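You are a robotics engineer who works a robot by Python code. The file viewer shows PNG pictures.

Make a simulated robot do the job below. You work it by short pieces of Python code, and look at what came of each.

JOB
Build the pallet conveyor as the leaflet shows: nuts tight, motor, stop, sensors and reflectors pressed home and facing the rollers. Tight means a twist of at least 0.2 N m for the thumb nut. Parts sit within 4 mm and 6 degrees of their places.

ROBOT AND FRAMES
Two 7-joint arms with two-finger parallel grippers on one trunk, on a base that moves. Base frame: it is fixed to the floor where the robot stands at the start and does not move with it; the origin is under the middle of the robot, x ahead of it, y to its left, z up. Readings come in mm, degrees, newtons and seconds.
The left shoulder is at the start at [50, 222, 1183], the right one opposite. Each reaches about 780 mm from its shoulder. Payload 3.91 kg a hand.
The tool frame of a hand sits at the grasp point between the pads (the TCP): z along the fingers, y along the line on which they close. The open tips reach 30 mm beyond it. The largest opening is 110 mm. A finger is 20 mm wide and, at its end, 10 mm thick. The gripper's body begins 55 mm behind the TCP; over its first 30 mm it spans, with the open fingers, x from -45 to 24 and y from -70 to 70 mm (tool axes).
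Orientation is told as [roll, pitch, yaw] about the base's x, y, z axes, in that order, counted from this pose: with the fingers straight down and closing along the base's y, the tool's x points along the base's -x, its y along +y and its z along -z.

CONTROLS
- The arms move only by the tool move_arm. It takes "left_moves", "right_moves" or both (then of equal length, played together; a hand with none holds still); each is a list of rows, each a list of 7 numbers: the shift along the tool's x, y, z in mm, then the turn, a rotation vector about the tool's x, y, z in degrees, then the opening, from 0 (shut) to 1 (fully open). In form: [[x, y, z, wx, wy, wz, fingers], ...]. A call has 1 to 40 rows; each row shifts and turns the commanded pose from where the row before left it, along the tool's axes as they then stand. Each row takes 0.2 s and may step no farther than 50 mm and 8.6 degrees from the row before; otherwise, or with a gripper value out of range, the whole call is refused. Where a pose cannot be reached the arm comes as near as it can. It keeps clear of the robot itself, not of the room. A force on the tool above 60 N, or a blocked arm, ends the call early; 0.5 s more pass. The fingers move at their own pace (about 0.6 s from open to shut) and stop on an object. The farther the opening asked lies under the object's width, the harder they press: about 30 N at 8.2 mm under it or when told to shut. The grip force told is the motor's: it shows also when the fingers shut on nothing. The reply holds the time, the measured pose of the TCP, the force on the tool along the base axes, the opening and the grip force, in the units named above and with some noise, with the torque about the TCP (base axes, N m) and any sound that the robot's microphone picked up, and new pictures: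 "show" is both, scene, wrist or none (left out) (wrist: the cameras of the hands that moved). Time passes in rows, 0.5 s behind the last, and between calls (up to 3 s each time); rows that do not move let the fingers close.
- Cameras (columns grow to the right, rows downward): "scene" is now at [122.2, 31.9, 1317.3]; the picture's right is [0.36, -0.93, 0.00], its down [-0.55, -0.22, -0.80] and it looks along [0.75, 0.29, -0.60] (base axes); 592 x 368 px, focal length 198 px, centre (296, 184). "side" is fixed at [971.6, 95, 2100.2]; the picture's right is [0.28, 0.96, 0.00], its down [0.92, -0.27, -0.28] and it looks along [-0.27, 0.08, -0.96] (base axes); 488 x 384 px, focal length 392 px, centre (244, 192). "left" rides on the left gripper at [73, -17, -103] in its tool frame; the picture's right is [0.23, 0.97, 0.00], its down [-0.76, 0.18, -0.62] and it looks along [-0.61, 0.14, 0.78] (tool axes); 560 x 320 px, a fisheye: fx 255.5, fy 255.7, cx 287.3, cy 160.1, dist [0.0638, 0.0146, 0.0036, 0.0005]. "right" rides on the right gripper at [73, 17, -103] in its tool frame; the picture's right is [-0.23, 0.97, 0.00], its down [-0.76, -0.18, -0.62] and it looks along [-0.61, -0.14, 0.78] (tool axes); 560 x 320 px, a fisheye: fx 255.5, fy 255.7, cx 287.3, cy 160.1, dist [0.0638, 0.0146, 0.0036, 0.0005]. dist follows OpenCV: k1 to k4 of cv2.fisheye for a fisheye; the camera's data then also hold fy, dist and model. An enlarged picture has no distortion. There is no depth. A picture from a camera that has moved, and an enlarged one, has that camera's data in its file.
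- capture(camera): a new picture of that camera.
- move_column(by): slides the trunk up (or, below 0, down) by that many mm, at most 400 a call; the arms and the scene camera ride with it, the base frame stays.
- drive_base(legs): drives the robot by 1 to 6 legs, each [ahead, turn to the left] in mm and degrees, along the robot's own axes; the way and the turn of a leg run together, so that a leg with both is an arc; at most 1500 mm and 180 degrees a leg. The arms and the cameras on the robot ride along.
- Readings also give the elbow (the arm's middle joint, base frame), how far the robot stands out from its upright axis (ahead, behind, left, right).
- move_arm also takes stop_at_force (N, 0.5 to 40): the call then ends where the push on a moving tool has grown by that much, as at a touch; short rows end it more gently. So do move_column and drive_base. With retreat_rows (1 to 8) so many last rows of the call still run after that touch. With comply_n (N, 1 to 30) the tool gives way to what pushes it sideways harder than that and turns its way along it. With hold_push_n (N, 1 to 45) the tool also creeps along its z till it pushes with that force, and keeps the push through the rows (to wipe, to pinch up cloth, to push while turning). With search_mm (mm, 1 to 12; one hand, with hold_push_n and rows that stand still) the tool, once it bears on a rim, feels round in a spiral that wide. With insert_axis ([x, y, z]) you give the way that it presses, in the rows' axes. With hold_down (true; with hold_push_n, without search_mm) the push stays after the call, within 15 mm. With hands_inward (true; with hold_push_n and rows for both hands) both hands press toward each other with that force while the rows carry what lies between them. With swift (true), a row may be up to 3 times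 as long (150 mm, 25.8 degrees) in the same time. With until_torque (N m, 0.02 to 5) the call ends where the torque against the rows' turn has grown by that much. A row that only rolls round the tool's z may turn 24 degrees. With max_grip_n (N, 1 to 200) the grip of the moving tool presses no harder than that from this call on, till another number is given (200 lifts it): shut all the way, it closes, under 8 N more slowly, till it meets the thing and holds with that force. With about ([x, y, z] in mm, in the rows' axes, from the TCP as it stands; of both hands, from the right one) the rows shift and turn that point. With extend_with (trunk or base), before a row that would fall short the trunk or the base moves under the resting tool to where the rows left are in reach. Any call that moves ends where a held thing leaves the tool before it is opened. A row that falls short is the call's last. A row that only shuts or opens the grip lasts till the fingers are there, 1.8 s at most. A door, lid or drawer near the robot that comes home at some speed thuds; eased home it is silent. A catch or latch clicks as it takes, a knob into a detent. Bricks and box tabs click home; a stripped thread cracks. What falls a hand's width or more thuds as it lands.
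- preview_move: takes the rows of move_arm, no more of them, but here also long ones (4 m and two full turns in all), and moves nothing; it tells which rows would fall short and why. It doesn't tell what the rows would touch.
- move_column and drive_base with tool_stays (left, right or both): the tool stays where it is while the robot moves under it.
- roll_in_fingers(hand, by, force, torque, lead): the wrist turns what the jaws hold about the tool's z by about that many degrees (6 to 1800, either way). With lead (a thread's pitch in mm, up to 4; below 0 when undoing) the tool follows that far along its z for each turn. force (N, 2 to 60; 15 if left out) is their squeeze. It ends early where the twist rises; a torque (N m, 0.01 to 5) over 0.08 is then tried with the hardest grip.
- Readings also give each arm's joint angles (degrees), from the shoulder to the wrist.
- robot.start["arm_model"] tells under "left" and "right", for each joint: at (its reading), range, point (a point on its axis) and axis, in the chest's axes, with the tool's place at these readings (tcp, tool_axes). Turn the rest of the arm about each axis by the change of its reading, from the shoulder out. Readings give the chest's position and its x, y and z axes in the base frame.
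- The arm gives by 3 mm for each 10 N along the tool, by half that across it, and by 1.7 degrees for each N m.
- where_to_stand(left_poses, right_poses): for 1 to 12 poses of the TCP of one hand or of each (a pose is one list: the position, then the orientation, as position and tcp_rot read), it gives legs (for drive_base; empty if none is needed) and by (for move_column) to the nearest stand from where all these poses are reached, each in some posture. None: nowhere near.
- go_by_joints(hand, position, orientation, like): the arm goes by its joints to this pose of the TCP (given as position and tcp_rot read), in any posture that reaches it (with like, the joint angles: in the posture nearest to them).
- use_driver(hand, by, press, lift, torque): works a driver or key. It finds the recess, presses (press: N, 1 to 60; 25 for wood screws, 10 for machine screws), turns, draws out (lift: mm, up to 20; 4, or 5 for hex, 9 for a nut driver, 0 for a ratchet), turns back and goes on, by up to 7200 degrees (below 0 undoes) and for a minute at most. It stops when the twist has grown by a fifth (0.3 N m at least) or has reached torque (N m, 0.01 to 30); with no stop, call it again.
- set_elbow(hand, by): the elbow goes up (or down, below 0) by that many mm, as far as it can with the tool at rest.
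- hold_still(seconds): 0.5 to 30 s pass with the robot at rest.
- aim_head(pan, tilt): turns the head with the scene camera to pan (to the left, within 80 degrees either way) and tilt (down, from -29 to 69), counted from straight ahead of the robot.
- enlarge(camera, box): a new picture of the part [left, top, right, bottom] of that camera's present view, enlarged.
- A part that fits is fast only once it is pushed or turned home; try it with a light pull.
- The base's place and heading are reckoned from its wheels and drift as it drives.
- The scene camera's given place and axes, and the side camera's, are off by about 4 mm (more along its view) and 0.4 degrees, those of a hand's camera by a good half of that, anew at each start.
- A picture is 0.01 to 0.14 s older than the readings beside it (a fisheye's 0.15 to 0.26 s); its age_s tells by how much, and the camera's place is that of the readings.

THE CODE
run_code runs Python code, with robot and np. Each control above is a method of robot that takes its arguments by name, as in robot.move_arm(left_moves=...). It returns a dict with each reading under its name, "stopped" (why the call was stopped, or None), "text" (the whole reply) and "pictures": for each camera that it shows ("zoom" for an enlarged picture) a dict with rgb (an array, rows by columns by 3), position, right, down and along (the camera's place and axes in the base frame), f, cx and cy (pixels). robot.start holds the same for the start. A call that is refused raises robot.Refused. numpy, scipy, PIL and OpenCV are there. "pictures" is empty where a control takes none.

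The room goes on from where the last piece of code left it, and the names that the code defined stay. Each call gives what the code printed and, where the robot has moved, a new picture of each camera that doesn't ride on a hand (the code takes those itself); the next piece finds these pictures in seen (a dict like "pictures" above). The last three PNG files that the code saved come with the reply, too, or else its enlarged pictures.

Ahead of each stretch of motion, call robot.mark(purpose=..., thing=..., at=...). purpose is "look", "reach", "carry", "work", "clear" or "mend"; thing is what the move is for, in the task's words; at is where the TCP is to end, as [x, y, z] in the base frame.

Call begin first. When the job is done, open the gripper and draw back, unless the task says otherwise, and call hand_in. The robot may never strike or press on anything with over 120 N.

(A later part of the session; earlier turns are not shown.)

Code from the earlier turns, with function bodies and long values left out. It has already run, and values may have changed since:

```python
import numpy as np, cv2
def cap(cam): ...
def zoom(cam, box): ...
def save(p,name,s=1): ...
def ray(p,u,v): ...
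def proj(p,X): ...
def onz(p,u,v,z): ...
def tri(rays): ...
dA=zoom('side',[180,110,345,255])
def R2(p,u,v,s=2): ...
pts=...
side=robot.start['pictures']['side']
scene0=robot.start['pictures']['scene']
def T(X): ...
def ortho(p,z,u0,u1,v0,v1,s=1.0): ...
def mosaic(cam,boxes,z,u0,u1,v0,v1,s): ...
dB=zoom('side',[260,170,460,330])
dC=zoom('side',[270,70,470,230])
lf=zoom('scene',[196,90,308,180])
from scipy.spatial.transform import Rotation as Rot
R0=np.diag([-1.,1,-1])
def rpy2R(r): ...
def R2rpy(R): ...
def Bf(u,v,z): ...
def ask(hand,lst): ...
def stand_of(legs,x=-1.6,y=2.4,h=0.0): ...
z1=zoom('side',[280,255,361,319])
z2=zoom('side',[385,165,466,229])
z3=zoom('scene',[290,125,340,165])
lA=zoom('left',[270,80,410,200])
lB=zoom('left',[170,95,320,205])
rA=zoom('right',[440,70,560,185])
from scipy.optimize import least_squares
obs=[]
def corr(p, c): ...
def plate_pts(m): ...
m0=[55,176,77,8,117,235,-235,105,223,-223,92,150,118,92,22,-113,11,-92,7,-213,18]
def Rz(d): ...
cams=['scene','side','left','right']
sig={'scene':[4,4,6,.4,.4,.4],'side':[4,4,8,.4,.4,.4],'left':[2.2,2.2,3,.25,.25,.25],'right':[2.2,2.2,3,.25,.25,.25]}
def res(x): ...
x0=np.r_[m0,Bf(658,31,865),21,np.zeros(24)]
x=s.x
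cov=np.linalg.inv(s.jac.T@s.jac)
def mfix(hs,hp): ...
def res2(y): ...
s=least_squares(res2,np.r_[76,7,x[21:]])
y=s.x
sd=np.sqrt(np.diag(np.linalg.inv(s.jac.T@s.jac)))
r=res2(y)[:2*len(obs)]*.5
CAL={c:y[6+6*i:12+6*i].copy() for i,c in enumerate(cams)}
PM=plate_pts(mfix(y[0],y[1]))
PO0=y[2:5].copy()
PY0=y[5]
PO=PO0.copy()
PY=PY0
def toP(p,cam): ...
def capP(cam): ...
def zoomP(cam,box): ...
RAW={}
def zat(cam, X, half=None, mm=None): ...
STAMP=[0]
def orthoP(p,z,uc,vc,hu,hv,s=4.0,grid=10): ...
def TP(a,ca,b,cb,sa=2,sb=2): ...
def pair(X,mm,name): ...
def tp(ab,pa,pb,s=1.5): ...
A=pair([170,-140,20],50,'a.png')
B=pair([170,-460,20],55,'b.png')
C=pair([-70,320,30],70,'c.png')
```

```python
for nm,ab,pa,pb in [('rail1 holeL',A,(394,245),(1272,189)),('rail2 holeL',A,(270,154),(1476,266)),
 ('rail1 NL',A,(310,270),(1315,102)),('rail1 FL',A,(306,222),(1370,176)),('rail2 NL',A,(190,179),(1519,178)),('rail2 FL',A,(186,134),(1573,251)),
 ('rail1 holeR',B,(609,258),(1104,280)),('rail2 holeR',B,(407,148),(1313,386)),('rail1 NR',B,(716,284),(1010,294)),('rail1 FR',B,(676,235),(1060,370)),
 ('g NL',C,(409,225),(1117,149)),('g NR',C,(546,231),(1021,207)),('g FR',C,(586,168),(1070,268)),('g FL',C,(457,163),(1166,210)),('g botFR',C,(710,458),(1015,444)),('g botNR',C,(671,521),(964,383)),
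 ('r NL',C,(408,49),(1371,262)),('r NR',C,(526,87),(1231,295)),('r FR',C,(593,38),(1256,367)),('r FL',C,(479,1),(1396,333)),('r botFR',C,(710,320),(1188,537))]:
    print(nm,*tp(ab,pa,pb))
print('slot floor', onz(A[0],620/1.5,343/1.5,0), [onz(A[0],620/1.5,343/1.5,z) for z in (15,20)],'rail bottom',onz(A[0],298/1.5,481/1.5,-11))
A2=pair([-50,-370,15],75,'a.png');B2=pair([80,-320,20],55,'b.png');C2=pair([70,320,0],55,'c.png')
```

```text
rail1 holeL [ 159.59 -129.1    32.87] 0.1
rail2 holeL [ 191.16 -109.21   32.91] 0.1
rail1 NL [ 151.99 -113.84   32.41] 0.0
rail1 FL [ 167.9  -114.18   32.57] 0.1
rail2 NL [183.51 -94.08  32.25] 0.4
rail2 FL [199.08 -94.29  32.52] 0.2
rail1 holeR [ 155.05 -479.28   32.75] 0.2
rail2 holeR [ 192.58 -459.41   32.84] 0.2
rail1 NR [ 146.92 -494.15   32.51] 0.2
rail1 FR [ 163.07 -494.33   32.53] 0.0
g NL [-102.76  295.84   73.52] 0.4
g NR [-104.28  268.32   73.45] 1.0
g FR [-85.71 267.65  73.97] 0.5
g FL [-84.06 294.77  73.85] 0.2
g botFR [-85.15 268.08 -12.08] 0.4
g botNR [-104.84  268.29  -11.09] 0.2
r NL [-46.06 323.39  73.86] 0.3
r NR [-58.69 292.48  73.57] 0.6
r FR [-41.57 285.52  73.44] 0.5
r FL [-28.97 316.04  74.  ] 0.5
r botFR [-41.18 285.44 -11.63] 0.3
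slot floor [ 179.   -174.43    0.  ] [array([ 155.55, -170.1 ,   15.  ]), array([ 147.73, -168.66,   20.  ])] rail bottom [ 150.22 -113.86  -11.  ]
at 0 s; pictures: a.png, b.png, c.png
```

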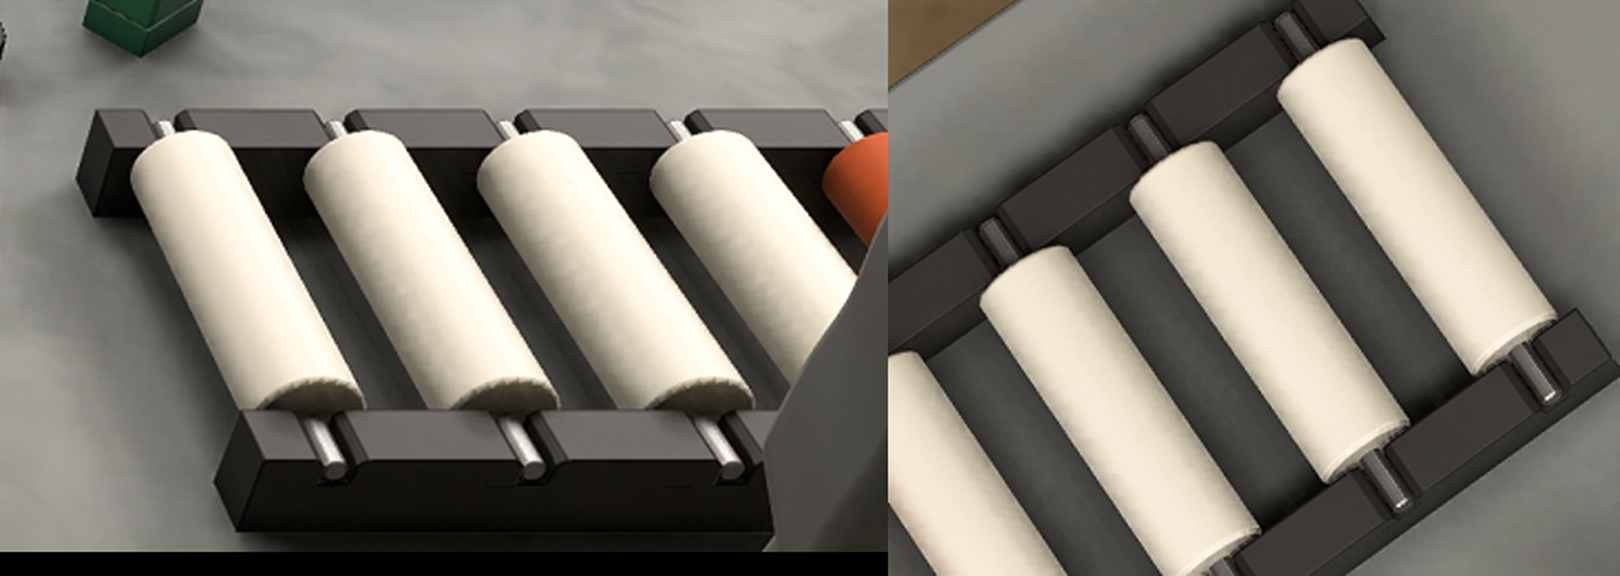

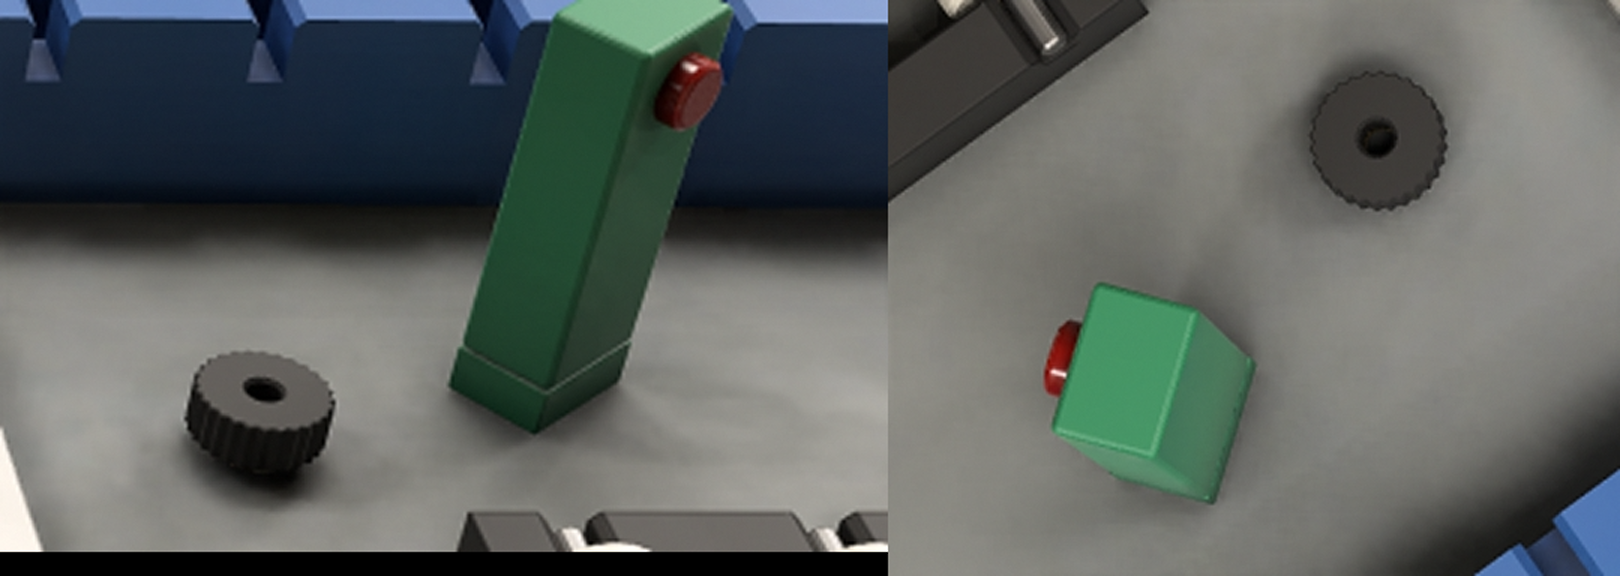

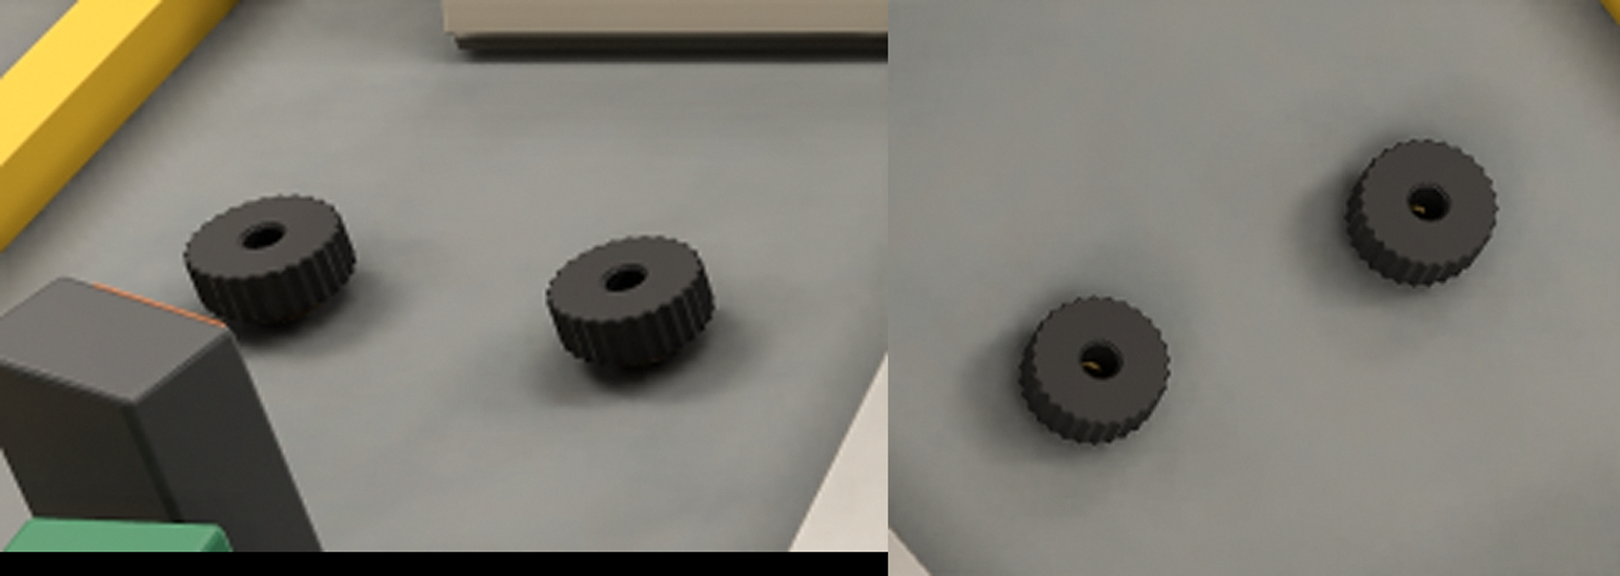

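```python
for nm,ab,pa,pb in [('nutR',B2,(263,389),(1377,137)),('nutL1',C2,(626,277),(1101,359)),('nutL2',C2,(262,235),(1428,202)),
 ('g2 a',B2,(648,54),(1098,282)),('g2 b',B2,(553,13),(1198,311)),('g2 c',B2,(733,9),(1052,433)),('g2 bot a',B2,(449,386),(1255,363)),
 ('axle1 near end',A2,(335,470),(1283,17)),('axle2 near',A2,(533,469),(1137,120)),('axle3 near',A2,(731,469),(988,224)),('rack far left top',A2,(95,110),(1619,362))]:
    print(nm,*tp(ab,pa,pb))
rk=zat('side',[-50,-460,15],mm=150)
save(orthoP(rk,14,-50,-460,80,170,4,grid=10),'c.png')
A3=pair([-85,430,0],40,'a.png');B3=pair([270,400,0],50,'b.png')
```

```text
nutR [  66.89 -285.55    2.  ] 0.1
nutL1 [ 64.87 285.52   2.39] 0.4
nutL2 [ 77.28 354.69   2.31] 0.1
g2 a [  71.1  -341.13   73.97] 0.1
g2 b [  86.14 -329.44   73.24] 0.2
g2 c [  88.18 -362.84   72.85] 0.0
g2 bot a [  85.91 -329.38  -11.69] 0.1
axle1 near end [-107.01 -324.96    7.65] 0.3
axle2 near [-106.76 -369.94    7.72] 0.3
axle3 near [-106.72 -415.02    7.65] 0.4
rack far left top [  19.3  -307.08   10.7 ] 0.5
at 0 s; pictures: c.png, a.png, b.png
```

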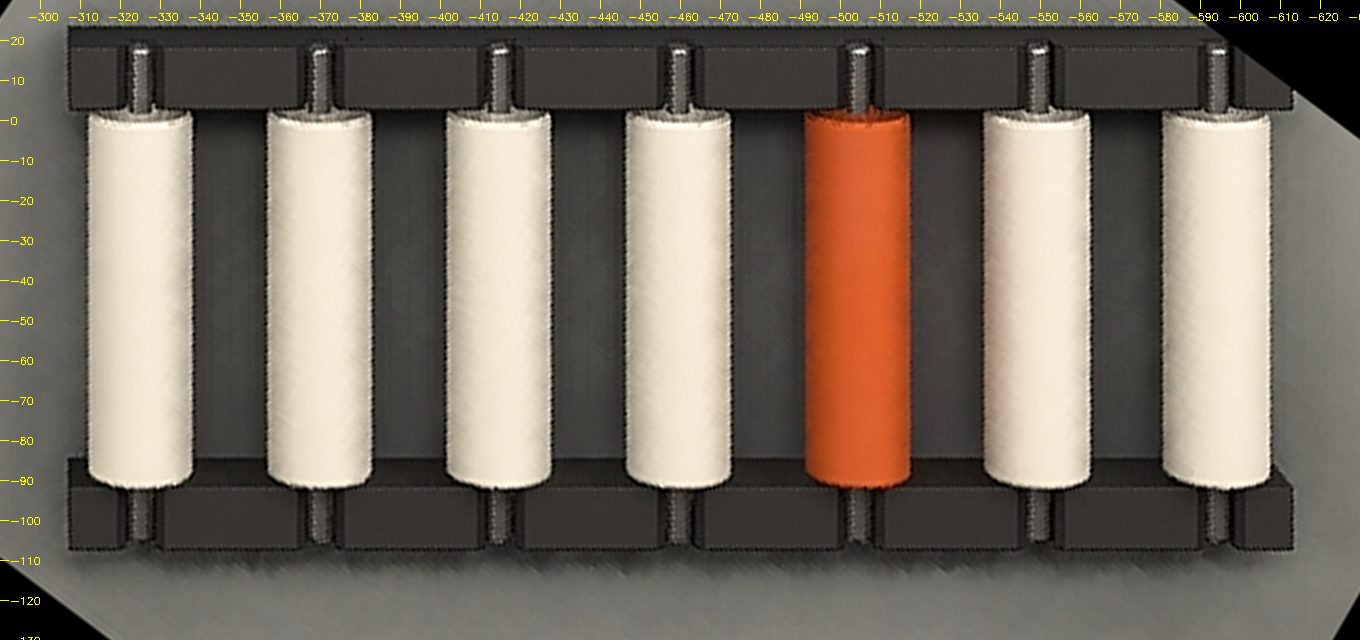

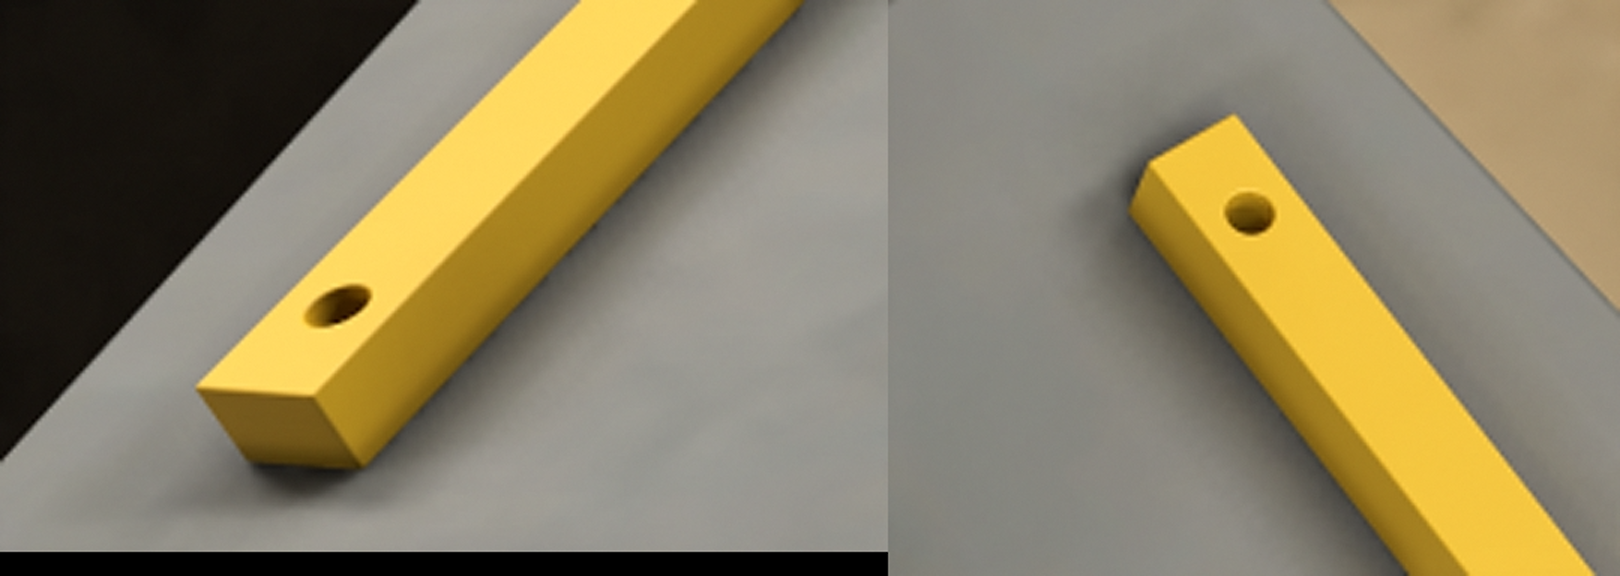

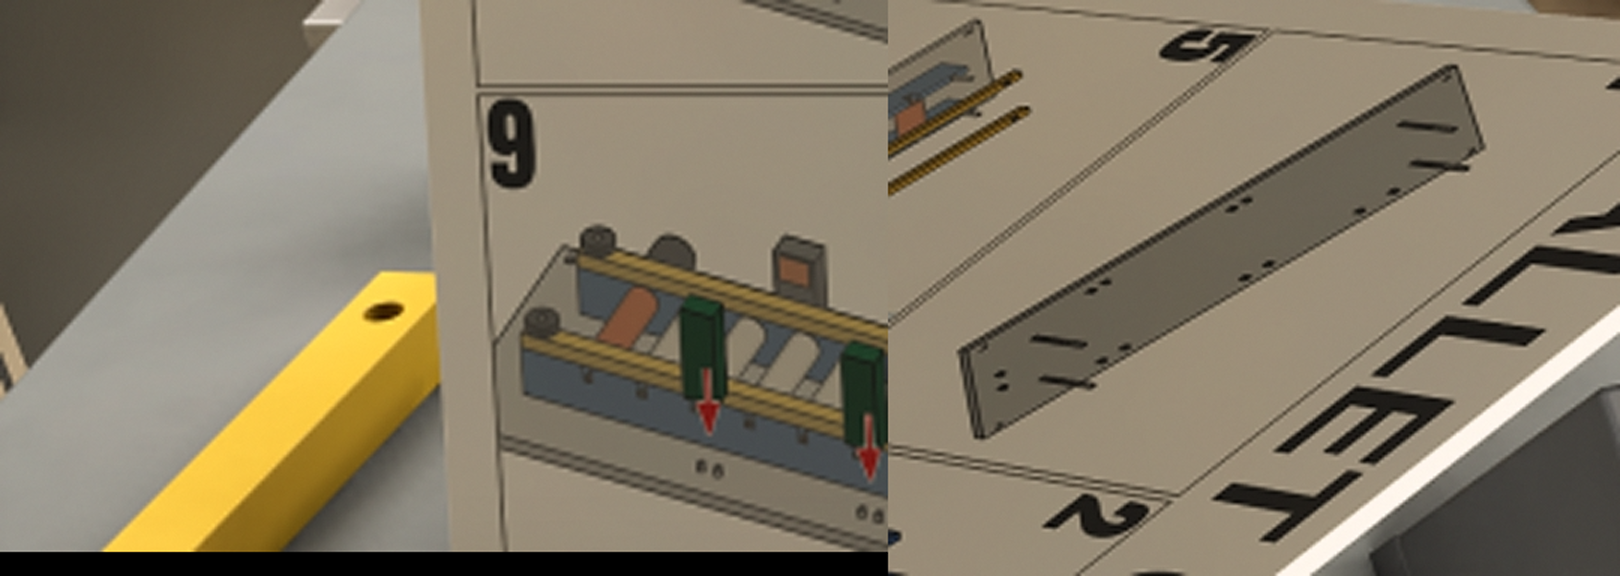

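```python
for nm,ab,pa,pb in [('strip1 near hole',A3,(338,306),(1250,213)),('c',A3,(196,387),(1235,114)),('c',A3,(317,397),(1151,161)),('bot',A3,(362,468),(1130,208))]:
    print(nm,*tp(ab,pa,pb))
print('strip1 far hole',onz(B3[0],384/1.5,312/1.5,0))
Z1=toP(z1,'side');Z2=toP(z2,'side')
print('strip2 holeR',onz(Z1,818/2,211/2,0),'holeL',onz(Z2,593/2,577/2,0))
print('far nut',onz(Z1,721/2,372/2,2.3))
print('refl top',[onz(Z2,u/2,v/2,73.8) for u,v in [(450,168),(520,153),(559,273),(491,286)]], 'bottom',[onz(Z2,u/2,v/2,-12) for u,v in [(316,264),(354,377)]])
print('leaf base',onz(Z1,392/2,280/2,-10),onz(Z2,306/2,425/2,-10),'gusset',onz(Z1,612/2,56/2,-10),onz(Z2,56/2,575/2,-10),'table FL',onz(Z2,964/2,540/2,-12))
print('motor base',[onz(Z1,u/2,v/2,-12) for u,v in [(419,507),(430,643)]],[onz(Z1,u/2,v/2,6) for u,v in [(433,507),(444,643),(622,636),(610,500)]])
for z in (25,30,35): print('shaft',z,onz(Z1,530/2,465/2,z),onz(toP(z3,'scene'),353/2,300/2,z))
print(onz(toP(z3,'scene'),433/2,418/2,-12),tri([ray(Z1,433/2,507/2),ray(toP(z3,'scene'),436/2,365/2)]))
print(tri([ray(Z1,530/2,465/2),ray(toP(z3,'scene'),353/2,301/2)]))
print('tray',[onz(toP(side,'side'),u,v,20) for u,v in [(208,312),(256,274),(289,319),(240,359)]])
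```

```text
strip1 near hole [-93.68 437.15   1.97] 0.2
c [-107.66  446.31    1.96] 0.2
c [-109.03  430.78    1.71] 0.6
bot [-109.19  430.84  -11.31] 0.3
strip1 far hole [258.23 407.29   0.  ]
strip2 holeR [399.95  33.26   0.  ] holeL [424.45 382.83   0.  ]
far nut [415.48 -14.02   2.3 ]
refl top [array([315.44, 390.94,  73.8 ]), array([323.44, 408.49,  73.8 ]), array([353.16, 393.38,  73.8 ]), array([345.12, 376.79,  73.8 ])] bottom [array([315.15, 391.16, -12.  ]), array([345.29, 376.76, -12.  ])]
leaf base [347.65 -64.54 -10.  ] [347.26 355.53 -10.  ] gusset [337.87  18.9  -10.  ] [337.23 271.41 -10.  ] table FL [479.2  477.98 -12.  ]
motor base [array([395.98, -95.2 , -12.  ]), array([ 423.47, -114.44,  -12.  ])] [array([396.61, -95.13,   6.  ]), array([ 423.7 , -114.12,    6.  ]), array([449.26, -77.18,   6.  ]), array([422.22, -58.09,   6.  ])]
shaft 25 [401.75 -72.16  25.  ] [394.7  -73.45  25.  ]
shaft 30 [401.29 -73.04  30.  ] [383.88 -73.11  30.  ]
shaft 35 [400.84 -73.93  35.  ] [373.06 -72.78  35.  ]
[398.43 -96.37 -12.  ] (array([396.56, -95.8 ,   5.11]), [0.8115174237752607, 0.8115174237752745])
(array([401.91, -72.63,  21.63]), [1.0660407643079604, 1.0660407643079328])
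tray [array([ 235.28, -381.77,   20.  ]), array([ 232.64, -199.9 ,   20.  ]), array([ 395.46, -201.1 ,   20.  ]), array([ 396.44, -382.93,   20.  ])]
at 0 s; pictures: none, as the robot has not moved
```

```python
AM=robot.start['arm_model']
def rodr(a,t):
    K=np.array([[0,-a[2],a[1]],[a[2],0,-a[0]],[-a[1],a[0],0]]);return np.eye(3)+np.sin(t)*K+(1-np.cos(t))*K@K
ARM={}
for h in AM:
    m=AM[h];ax=np.array(m['axis']);ax/=np.linalg.norm(ax,axis=1)[:,None]
    ARM[h]=dict(q0=np.array(m['at']),pt=np.array(m['point']),ax=ax,tcp=np.array(m['tcp']),R=np.array(m['tool_axes']).T,rng=np.array(m['range']))
def fk(h,q):
    A=ARM[h];R=np.eye(3);t=np.zeros(3);P=[];X=[]
    for i in range(7):
        P.append(R@A['pt'][i]+t);X.append(R@A['ax'][i])
        Ri=rodr(A['ax'][i],np.radians(q[i]-A['q0'][i]));t=R@(A['pt'][i]-Ri@A['pt'][i])+t;R=R@Ri
    return R@A['tcp']+t,R@A['R'],np.array(P),np.array(X)
def ik(h,p,R,q,elb=None,it=60):
    q=np.array(q,float);rg=ARM[h]['rng']
    for k in range(it):
        t,Rt,P,X=fk(h,q)
        e=np.r_[p-t,200*Rot.from_matrix(R@Rt.T).as_rotvec()]
        J=np.vstack([np.cross(X,t-P).T,200*X.T])
        Jp=J.T@np.linalg.inv(J@J.T+25*np.eye(6))
        dq=Jp@e
        if elb is not None and k<it-10:
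            Je=np.cross(X,P[3]-P).T;Je[:,3:]=0
            N=np.eye(7)-np.linalg.pinv(J)@J
            JN=Je@N; dq+=N@(JN.T@np.linalg.solve(JN@JN.T+400*np.eye(3),elb-P[3]))*0.5
        elif np.linalg.norm(e)<0.05: break
        m=np.abs(dq).max()
        if m>0.3: dq*=0.3/m
        q=np.clip(q+np.degrees(dq),rg[:,0],rg[:,1])
    t,Rt,P,X=fk(h,q)
    return q,np.linalg.norm(np.r_[p-t,200*Rot.from_matrix(R@Rt.T).as_rotvec()]),P
def Rtool(yaw,tilt=0,tdir=0):
    # upright hand turned by yaw (yaw 0: closes along v, camera toward -u); its wrist leans by tilt toward heading tdir
    a=np.array([-np.sin(np.radians(tdir)),np.cos(np.radians(tdir)),0])
    return rodr(a,np.radians(tilt))@Rz(yaw)@R0
# obstacle points
LEAF=np.array([[158+147*s,v,-10+263*s] for s in np.linspace(0,1,25) for v in np.linspace(-64,357,36)]+
  [[338-(338-270)*s,v,-10+200*s] for s in np.linspace(0,1,15) for v in (19,271)])
def segd(a,b,Q):
    d=b-a;t=np.clip((Q-a)@d/(d@d),0,1);return np.linalg.norm(Q-a-t[:,None]*d,axis=1).min()
def boxd(p,R,lo,hi,Q):
    L=(Q-p)@R;return np.linalg.norm(np.maximum(np.maximum(np.array(lo)-L,L-np.array(hi)),0),axis=1).min()
def handd(p,R,Q,h='left'):
    sy=-17 if h=='left' else 17
    return min(boxd(p,R,(-45,-75,-135),(30,75,-55),Q),boxd(p,R,(20,sy-28,-135),(100,sy+28,-85),Q),segd(p-135*R[:,2],p-190*R[:,2],Q)-55)
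def armd(Pw,Q): return min(segd(Pw[1],Pw[3],Q)-60,segd(Pw[3],Pw[5],Q)-48)
def solve(h,st,p,R,Q=LEAF,q0=None,verbose=True):
    Rb=Rz(st[2]);o=np.array([st[0],st[1],st[3]],float)
    pc=Rb.T@(np.array(p,float)-o);Rc=Rb.T@R;out=[]
    sg=1 if h=='left' else -1
    for e in ([250,sg*500,0],[250,sg*420,200],[250,sg*450,-150]):
        for q7 in (-90,90):
            qq=np.array([80,30,-60,70,-70,90,q7]) if q0 is None else q0
            q,err,P=ik(h,pc,Rc,qq,np.array(e,float))
            if err<1:
                Pw=P@Rb.T+o; out.append((q,Pw,armd(Pw,Q)));break
    if verbose:
        print('  hand clr %.0f'%handd(np.array(p,float),R,Q,h),'dist %.0f'%np.linalg.norm(pc-190*Rc[:,2]-ARM[h]['pt'][1]))
        for q,Pw,d in out: print('    q',q.round(0),'elbow',Pw[3].round(0),'clr %.0f'%d)
    return out
tasks={'refl':([334.3,392.4,62],Rtool(-115,20,65)),'strip':([412,207.6,20],Rtool(-94)),'nut':([415.5,-14,20],Rtool(-90,10,90)),'motor':([423,-86,30],Rtool(-35,25,55))}
for st in ([100,630,-90,250],[60,650,-75,250]):
    print(st)
    for k,(p,R) in tasks.items(): print(k);solve('left',st,p,R)
```

```text
[100, 630, -90, 250]
refl
  hand clr 49 dist 135
strip
  hand clr 40 dist 385
    q [  94.   65. -103.  106.  -91.   81. -143.] elbow [583. 436. 256.] clr 67
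    q [ 127.   53. -147.  106.  -74.   60. -146.] elbow [552. 418. 349.] clr 67
    q [  38.   49.  -27.  106. -117.  114. -151.] elbow [541. 442. 102.] clr 67
nut
  hand clr 28 dist 570
    q [  87.   27.  -94.   35.  -89.   75. -171.] elbow [438. 306. 233.] clr 44
motor
  hand clr 62 dist 620
[60, 650, -75, 250]
refl
  hand clr 49 dist 221
    q [  94.   74.  -97.  144. -102.   70. -148.] elbow [585. 634. 255.] clr 63
    q [ 140.   63. -147.  144.  -99.   50. -144.] elbow [566. 623. 350.] clr 63
    q [  26.   53.  -21.  144. -112.  103. -158.] elbow [540. 625.  94.] clr 63
strip
  hand clr 40 dist 470
    q [  88.   40.  -95.   81.  -91.   84. -158.] elbow [521. 473. 240.] clr 67
    q [ 117.   26. -145.   81.  -53.   56. -167.] elbow [468. 448. 359.] clr 67
    q [  62.   34.  -52.   81. -117.  106. -163.] elbow [496. 475. 141.] clr 67
nut
  hand clr 28 dist 654
motor
  hand clr 62 dist 705
at 0 s; pictures: none, as the robot has not moved
```

```python
def boxpts(c,yaw,l,w,z0,z1):
    return np.array([np.r_[np.array(c)+Rz(yaw)[:2,:2]@[a*l/2,b*w/2],z] for a in (-1,-.5,0,.5,1) for b in (-1,0,1) for z in np.linspace(z0,z1,4)])
STOP=boxpts((310.2,-122),-17,54,22,-12,64); MOT=boxpts((423,-86),55,46,36,-12,38)
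Q1=np.vstack([LEAF,STOP]);Q2=np.vstack([Q1,MOT])
for st in ([-375,-250,77,250],[-375,-320,77,250],[-375,-320,77,320]):
    print(st, (np.array(st[:2])+Rz(st[2])[:2,:2]@[50,-222]).round(0))
    for t,d in ((25,-120),(30,-120),(30,-135)):
      for yw in (d,d+180):
        R=Rtool(yw,t,d); p=np.array([415.5,-14,-5])-27*R[:,2]
        print('nut',t,d,yw);solve('right',st,p,R,Q2)
    for yw in (55,235):
        R=Rtool(yw,22,235);p=np.array([423,-86,20])-12*R[:,2]
        print('motor',yw);solve('right',st,p,R,Q1)
```

```text
[-375, -250, 77, 250] [-147. -251.]
nut 25 -120 -120
  hand clr 13 dist 544
    q [ 123.   82. -147.   52.  -62.   51.  -22.] elbow [ 150. -267.  264.] clr 28
    q [-62. 132. -41.  52.  49.  46. -69.] elbow [ 117. -135.  325.] clr -7
    q [  39.   47.   43.   52. -164.   92.  -40.] elbow [ 104. -173.  110.] clr 12
nut 25 -120 60
  hand clr 0 dist 544
    q [ 123.   82. -147.   52.  -62.   51.  158.] elbow [ 150. -267.  264.] clr 28
    q [-62. 132. -41.  52.  49.  46. 111.] elbow [ 117. -135.  325.] clr -7
    q [  39.   47.   43.   52. -164.   92.  140.] elbow [ 104. -173.  110.] clr 12
nut 30 -120 -120
  hand clr 6 dist 533
    q [ 129.   88. -147.   58.  -68.   47.  -21.] elbow [ 148. -291.  251.] clr 39
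    q [-60. 132. -43.  58.  60.  43. -80.] elbow [ 115. -135.  332.] clr 4
    q [  36.   44.   49.   58. -164.   90.  -43.] elbow [  94. -172.   94.] clr 20
nut 30 -120 60
  hand clr 0 dist 533
    q [-60. 132. -43.  58.  60.  43. 100.] elbow [ 115. -135.  332.] clr 4
nut 30 -135 -135
  hand clr 9 dist 516
    q [-64. 141. -50.  65.  74.  39. -71.] elbow [ 93. -96. 335.] clr -20
    q [-57. 136. -42.  65.  57.  32. -65.] elbow [ 105. -127.  349.] clr -14
    q [  31.   43.   44.   65. -164.   88.  -22.] elbow [  86. -183.   77.] clr 6
nut 30 -135 45
  hand clr 0 dist 516
    q [ 132.   89. -147.   65.  -87.   47. -172.] elbow [ 147. -297.  247.] clr 16
    q [ -22.   94.    2.   65.  -82.   44. -172.] elbow [ 148. -293.  260.] clr 16
motor 55
  hand clr 20 dist 539
    q [-58. 130. -52.  55.  53.  51. 109.] elbow [ 120. -149.  334.] clr 36
motor 235
  hand clr 8 dist 539
    q [-58. 130. -52.  55.  53.  51. -71.] elbow [ 120. -149.  334.] clr 36
[-375, -320, 77, 250] [-147. -321.]
nut 25 -120 -120
  hand clr 13 dist 568
    q [ 106.   66. -147.   37.  -39.   49.  -28.] elbow [ 143. -253.  270.] clr 25
    q [ 105.   66. -145.   37.  -41.   49.  -27.] elbow [ 143. -255.  269.] clr 25
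    q [  53.   47.   27.   37. -164.   82.  -35.] elbow [ 110. -210.  146.] clr 20
nut 25 -120 60
  hand clr 0 dist 568
    q [ 106.   66. -147.   37.  -39.   49.  152.] elbow [ 143. -253.  270.] clr 25
    q [ 105.   66. -145.   37.  -41.   49.  153.] elbow [ 143. -255.  269.] clr 25
    q [  53.   47.   27.   37. -164.   82.  145.] elbow [ 110. -210.  146.] clr 20
nut 30 -120 -120
  hand clr 6 dist 555
    q [ 111.   71. -147.   46.  -44.   42.  -25.] elbow [ 147. -280.  273.] clr 37
    q [ 109.   72. -142.   46.  -48.   42.  -24.] elbow [ 148. -283.  269.] clr 38
    q [  47.   44.   36.   46. -164.   82.  -37.] elbow [ 100. -214.  122.] clr 30
nut 30 -120 60
  hand clr 0 dist 555
    q [ 111.   71. -147.   46.  -44.   42.  155.] elbow [ 147. -280.  273.] clr 37
    q [ 111.   71. -146.   46.  -45.   42.  155.] elbow [ 147. -280.  272.] clr 37
    q [  47.   44.   36.   46. -164.   82.  143.] elbow [ 100. -214.  122.] clr 30
nut 30 -135 -135
  hand clr 9 dist 542
    q [ 114.   72. -147.   53.  -66.   39.    6.] elbow [ 148. -285.  278.] clr 15
    q [ 114.   72. -147.   53.  -66.   39.    6.] elbow [ 148. -285.  278.] clr 15
    q [  41.   44.   29.   53. -164.   81.  -15.] elbow [  94. -223.  105.] clr 12
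nut 30 -135 45
  hand clr 0 dist 542
    q [  41.   44.   29.   53. -164.   81.  165.] elbow [  94. -223.  105.] clr 12
motor 55
  hand clr 20 dist 556
    q [ 119.   77. -147.   45.  -57.   54.  161.] elbow [ 150. -310.  274.] clr 71
    q [-64. 131. -38.  45.  39.  49. 125.] elbow [ 119. -204.  318.] clr 52
    q [  45.   51.   34.   45. -164.   90.  147.] elbow [ 116. -240.  135.] clr 65
motor 235
  hand clr 8 dist 556
    q [ 119.   77. -147.   45.  -57.   54.  -19.] elbow [ 150. -310.  274.] clr 71
    q [-64. 131. -38.  45.  39.  49. -55.] elbow [ 119. -204.  318.] clr 52
    q [  45.   51.   34.   45. -164.   90.  -33.] elbow [ 116. -241.  135.] clr 65
[-375, -320, 77, 320] [-147. -321.]
nut 25 -120 -120
  hand clr 13 dist 579
    q [  87.   60. -147.   26.  -17.   45.  -38.] elbow [ 134. -224.  295.] clr 18
    q [  85.   61. -140.   27.  -23.   45.  -37.] elbow [ 135. -228.  292.] clr 18
    q [  51.   46.   30.   26. -164.   71.  -39.] elbow [ 106. -210.  208.] clr 16
nut 25 -120 60
  hand clr 0 dist 579
    q [  87.   60. -147.   26.  -17.   45.  142.] elbow [ 134. -224.  295.] clr 17
    q [  85.   61. -140.   26.  -23.   45.  143.] elbow [ 135. -228.  292.] clr 18
    q [  51.   46.   30.   26. -164.   71.  141.] elbow [ 106. -210.  208.] clr 16
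nut 30 -120 -120
  hand clr 6 dist 568
    q [  92.   65. -147.   37.  -19.   35.  -39.] elbow [ 141. -247.  308.] clr 31
    q [  92.   65. -146.   37.  -21.   36.  -39.] elbow [ 142. -248.  308.] clr 31
    q [  44.   43.   39.   37. -164.   71.  -41.] elbow [  93. -216.  179.] clr 27
nut 30 -120 60
  hand clr 0 dist 568
    q [  92.   65. -147.   37.  -19.   35.  141.] elbow [ 141. -247.  308.] clr 31
    q [  87.   67. -132.   37.  -33.   37.  146.] elbow [ 143. -257.  300.] clr 33
    q [  44.   43.   39.   37. -164.   71.  139.] elbow [  93. -216.  179.] clr 27
nut 30 -135 -135
  hand clr 9 dist 555
    q [  97.   66. -147.   46.  -46.   29.   -4.] elbow [ 143. -253.  320.] clr 10
    q [  95.   67. -141.   46.  -52.   30.   -1.] elbow [ 144. -258.  315.] clr 11
    q [  38.   41.   32.   46. -164.   70.  -18.] elbow [  84. -225.  158.] clr 9
nut 30 -135 45
  hand clr 0 dist 555
    q [  38.   41.   32.   46. -164.   70.  162.] elbow [  84. -225.  159.] clr 9
motor 55
  hand clr 20 dist 566
    q [  99.   71. -147.   39.  -35.   45.  151.] elbow [ 148. -279.  319.] clr 67
    q [  40.   48.   38.   39. -164.   80.  144.] elbow [ 107. -242.  186.] clr 63
motor 235
  hand clr 8 dist 566
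    q [  99.   71. -147.   39.  -35.   45.  -29.] elbow [ 148. -279.  319.] clr 67
    q [  98.   71. -146.   39.  -36.   45.  -29.] elbow [ 148. -280.  319.] clr 67
    q [  40.   48.   38.   39. -164.   80.  -36.] elbow [ 107. -242.  186.] clr 63
at 0 s; pictures: none, as the robot has not moved
```

```python
def B2P(X): return Rz(PY).T@(np.asarray(X,float)-PO)
def P2B(X): return Rz(PY)@np.asarray(X,float)+PO
def poseP(r,h): return B2P(r[h+'_position']),Rz(PY).T@rpy2R(r[h+'_tcp_rot'])
def drawbox(im,cam,p,R,lo,hi,col=(255,255,0),s=1):
    c=np.array([[x,y,z] for x in (lo[0],hi[0]) for y in (lo[1],hi[1]) for z in (lo[2],hi[2])])
    q=proj(cam,p+c@R.T)*s
    for i in range(8):
        for j in (1,2,4):
            if not i&j: cv2.line(im,tuple(np.round(q[i]).astype(int)),tuple(np.round(q[i|j]).astype(int)),col,1)
def up(p,s): return cv2.resize(p['rgb'],None,fx=s,fy=s,interpolation=cv2.INTER_CUBIC)
pl,Rl=poseP(robot.start,'left');pr,Rr=poseP(robot.start,'right')
a=zoomP('scene',[130,0,340,165]);im=up(a,2)
for lo,hi in [((-10,55,0),(10,65,30)),((-10,-65,0),(10,-55,30)),((-24,-70,-85),(24,70,-55))]: drawbox(im,a,pl,Rl,lo,hi,s=2)
save(im,'a.png')
b=zoomP('side',[50,20,160,120]);im=up(b,2)
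for lo,hi in [((-10,55,0),(10,65,30)),((-10,-65,0),(10,-55,30)),((-24,-70,-85),(24,70,-55)),((-30,-70,-130),(30,70,-85))]: drawbox(im,b,pr,Rr,lo,hi,s=2)
save(im,'b.png')
c=zoomP('side',[0,250,150,384]);save(c,'c.png',2)
```

```text
at 0 s; pictures: a.png, b.png, c.png
```

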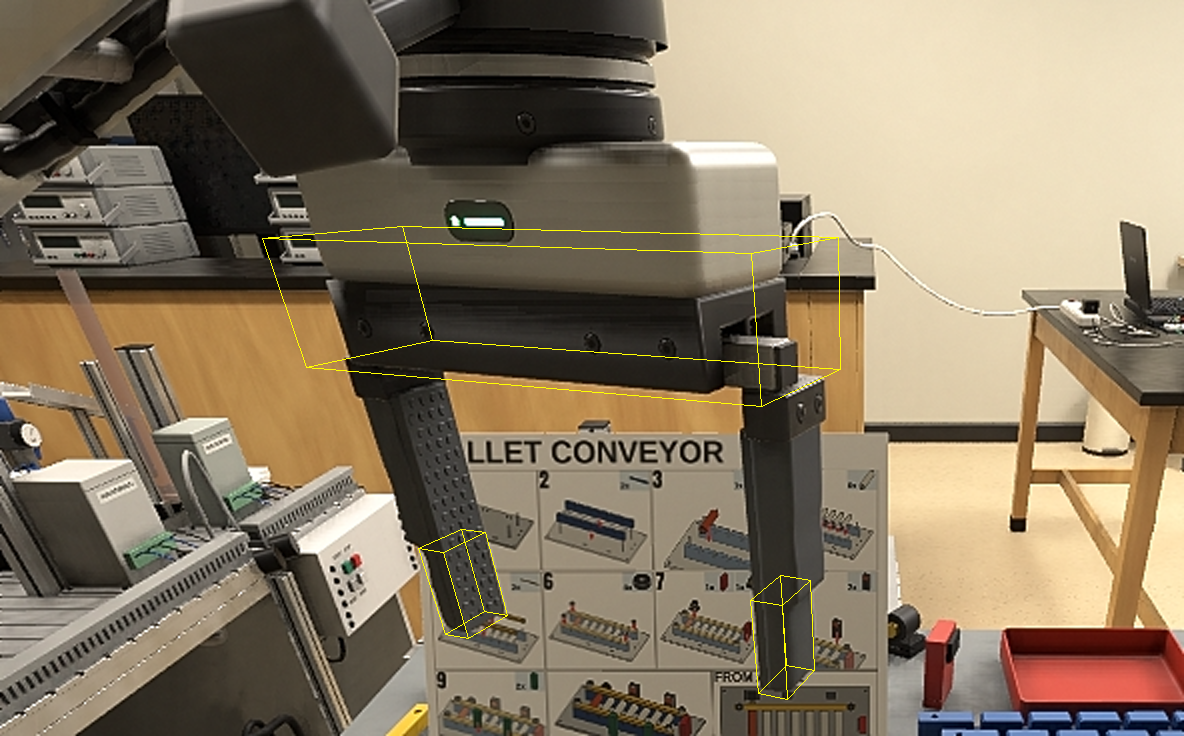

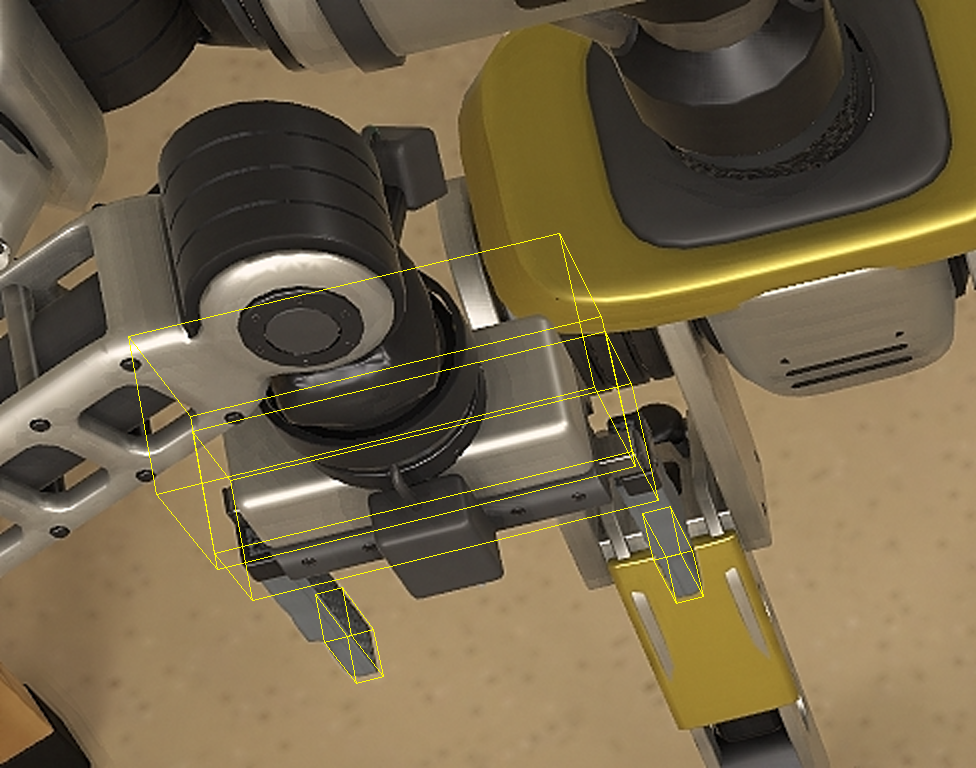

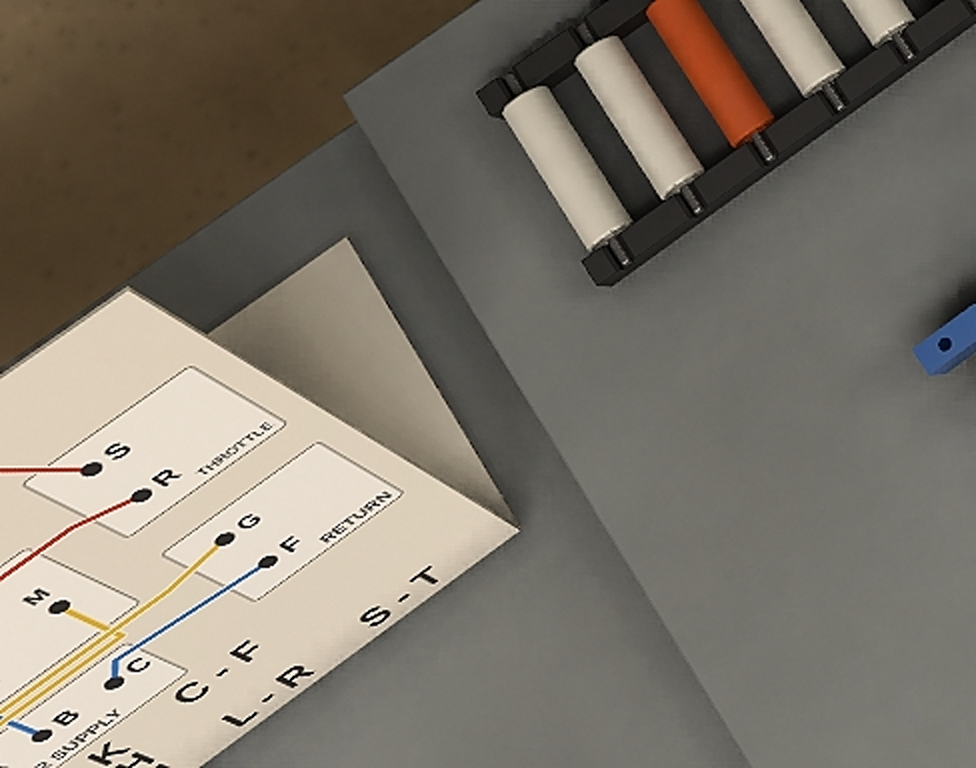

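```python
def handd(p,R,Q,h='left',gap=40):
    sy=-17 if h=='left' else 17
    return min(boxd(p,R,(-26,-max(60,gap/2+16),-110),(26,max(60,gap/2+16),-55),Q),boxd(p,R,(-46,-20,-100),(0,20,-55),Q),boxd(p,R,(25,sy-22,-140),(98,sy+22,-90),Q),
       segd(p-110*R[:,2],p-160*R[:,2],Q)-36,np.linalg.norm(Q-(p-190*R[:,2]),axis=1).min()-58)
ST=[robot.start]
def upd(r):
    ST[0]=r;STAMP[0]+=1;return r
def standP(r=None):
    r=r or ST[0];x,y,h=r['robot x, y, heading'];p=B2P([x,y,r['chest position'][2]]);return np.array([p[0],p[1],h-PY,p[2]])
def mark(purpose,thing,at): robot.mark(purpose=purpose,thing=thing,at=[round(float(x),1) for x in P2B(at)])
s0=standP();print(s0)
tg=np.array([-380,-312,77])
d=tg[:2]-s0[:2];b=np.degrees(np.arctan2(d[1],d[0]))
legs=[[0,b-s0[2]],[np.linalg.norm(d),0],[0,tg[2]-b]];print(legs)
mark('reach','motor',[420,-90,31])
r=upd(robot.drive_base(legs=[[float(a),float(b)] for a,b in legs]));print(r['text']);print(standP())
r=upd(robot.aim_head(pan=-55,tilt=42));print(r['text'][-300:])
```

```text
[-652.15  -29.09  -20.9   319.85]
[[0, np.float64(-25.210909872456906)], [np.float64(392.56137214900974), 0], [0, np.float64(123.1108871592748)]]
time: 8.9
left_position: [71.8, 117.7, 1209.2]
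left_tcp_rot: [-0.1, 0.0, 103.5]
left_ft_force: [0.1, -0.5, 0.9]
left_torque: [0.0, -0.01, 0.0]
left_finger_gap: 109.7
left_finger_force: 0.1
left_joint angles: [113.0, 50.1, -73.7, 110.1, -62.1, 115.2, -111.5]
left_elbow: [-128.3, -40.4, 1270.4]
right_position: [389.6, 167.9, 1139.1]
right_tcp_rot: [0.0, 0.1, 103.5]
right_ft_force: [-0.1, -0.4, 0.3]
right_torque: [0.01, 0.0, -0.02]
right_finger_gap: 110.1
right_finger_force: 0.0
right_joint angles: [91.9, 33.9, -60.6, 120.3, -72.0, 115.1, -89.1]
right_elbow: [642.2, 214.2, 1202.8]
trunk travel left (down, up): [-425.0, 57.0]
robot x, y, heading: [354.0, -171.7, 103.6]
stands out: [392.0, 293.0, 505.0, 443.0]
chest position: [352.4, -170.8, 1182.2]
chest axes: [[-0.2341, 0.9722, -0.0001], [-0.9722, -0.2341, -0.0001], [-0.0001, 0.0, 1.0]]
head pan, tilt: [21.2, 36.5]
[-382.05 -318.59   82.7   318.55]
642.2, 214.2, 1202.8]
trunk travel left (down, up): [-425.0, 57.0]
robot x, y, heading: [354.0, -171.7, 103.6]
stands out: [392.0, 293.0, 505.0, 443.0]
chest position: [352.4, -170.8, 1182.2]
chest axes: [[-0.2336, 0.9723, 0.0], [-0.9723, -0.2336, 0.0], [0.0, 0.0, 1.0]]
head pan, tilt: [-55.0, 41.9]
at 11 s; pictures: scene, side
```

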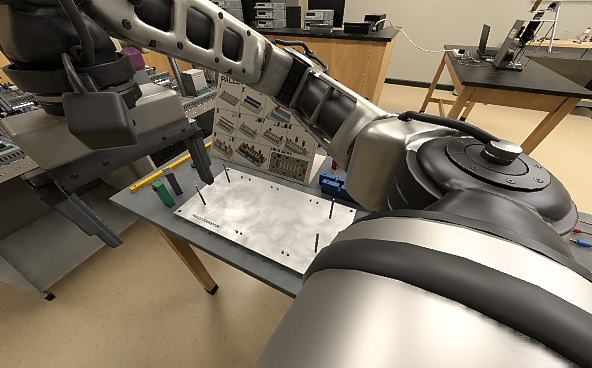

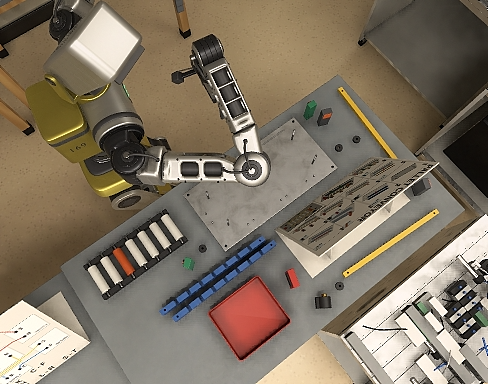

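```python
def overlay(p,s,names=None,D=None):
    im=up(p,s);D=D or PM
    for k,X in D.items():
        if names and k not in names: continue
        if (X-p['position'])@p['along']<=0: continue
        u,v=proj(p,X)*s
        if 0<=u<im.shape[1] and 0<=v<im.shape[0]:
            cv2.drawMarker(im,(int(u),int(v)),(255,0,0),cv2.MARKER_CROSS,7,1);cv2.putText(im,k,(int(u)+5,int(v)+14),0,0.4,(255,0,0))
    return im
a=zoomP('scene',[170,160,270,245]);a['raw']=zoom('scene',[170,160,270,245]);save(overlay(a,2),'a.png')
b=zoomP('scene',[265,185,365,275]);b['raw']=zoom('scene',[265,185,365,275]);save(overlay(b,2),'b.png')
save(zoom('scene',[212,95,335,190]),'c.png',2)
```

```text
at 11 s; pictures: a.png, b.png, c.png
```

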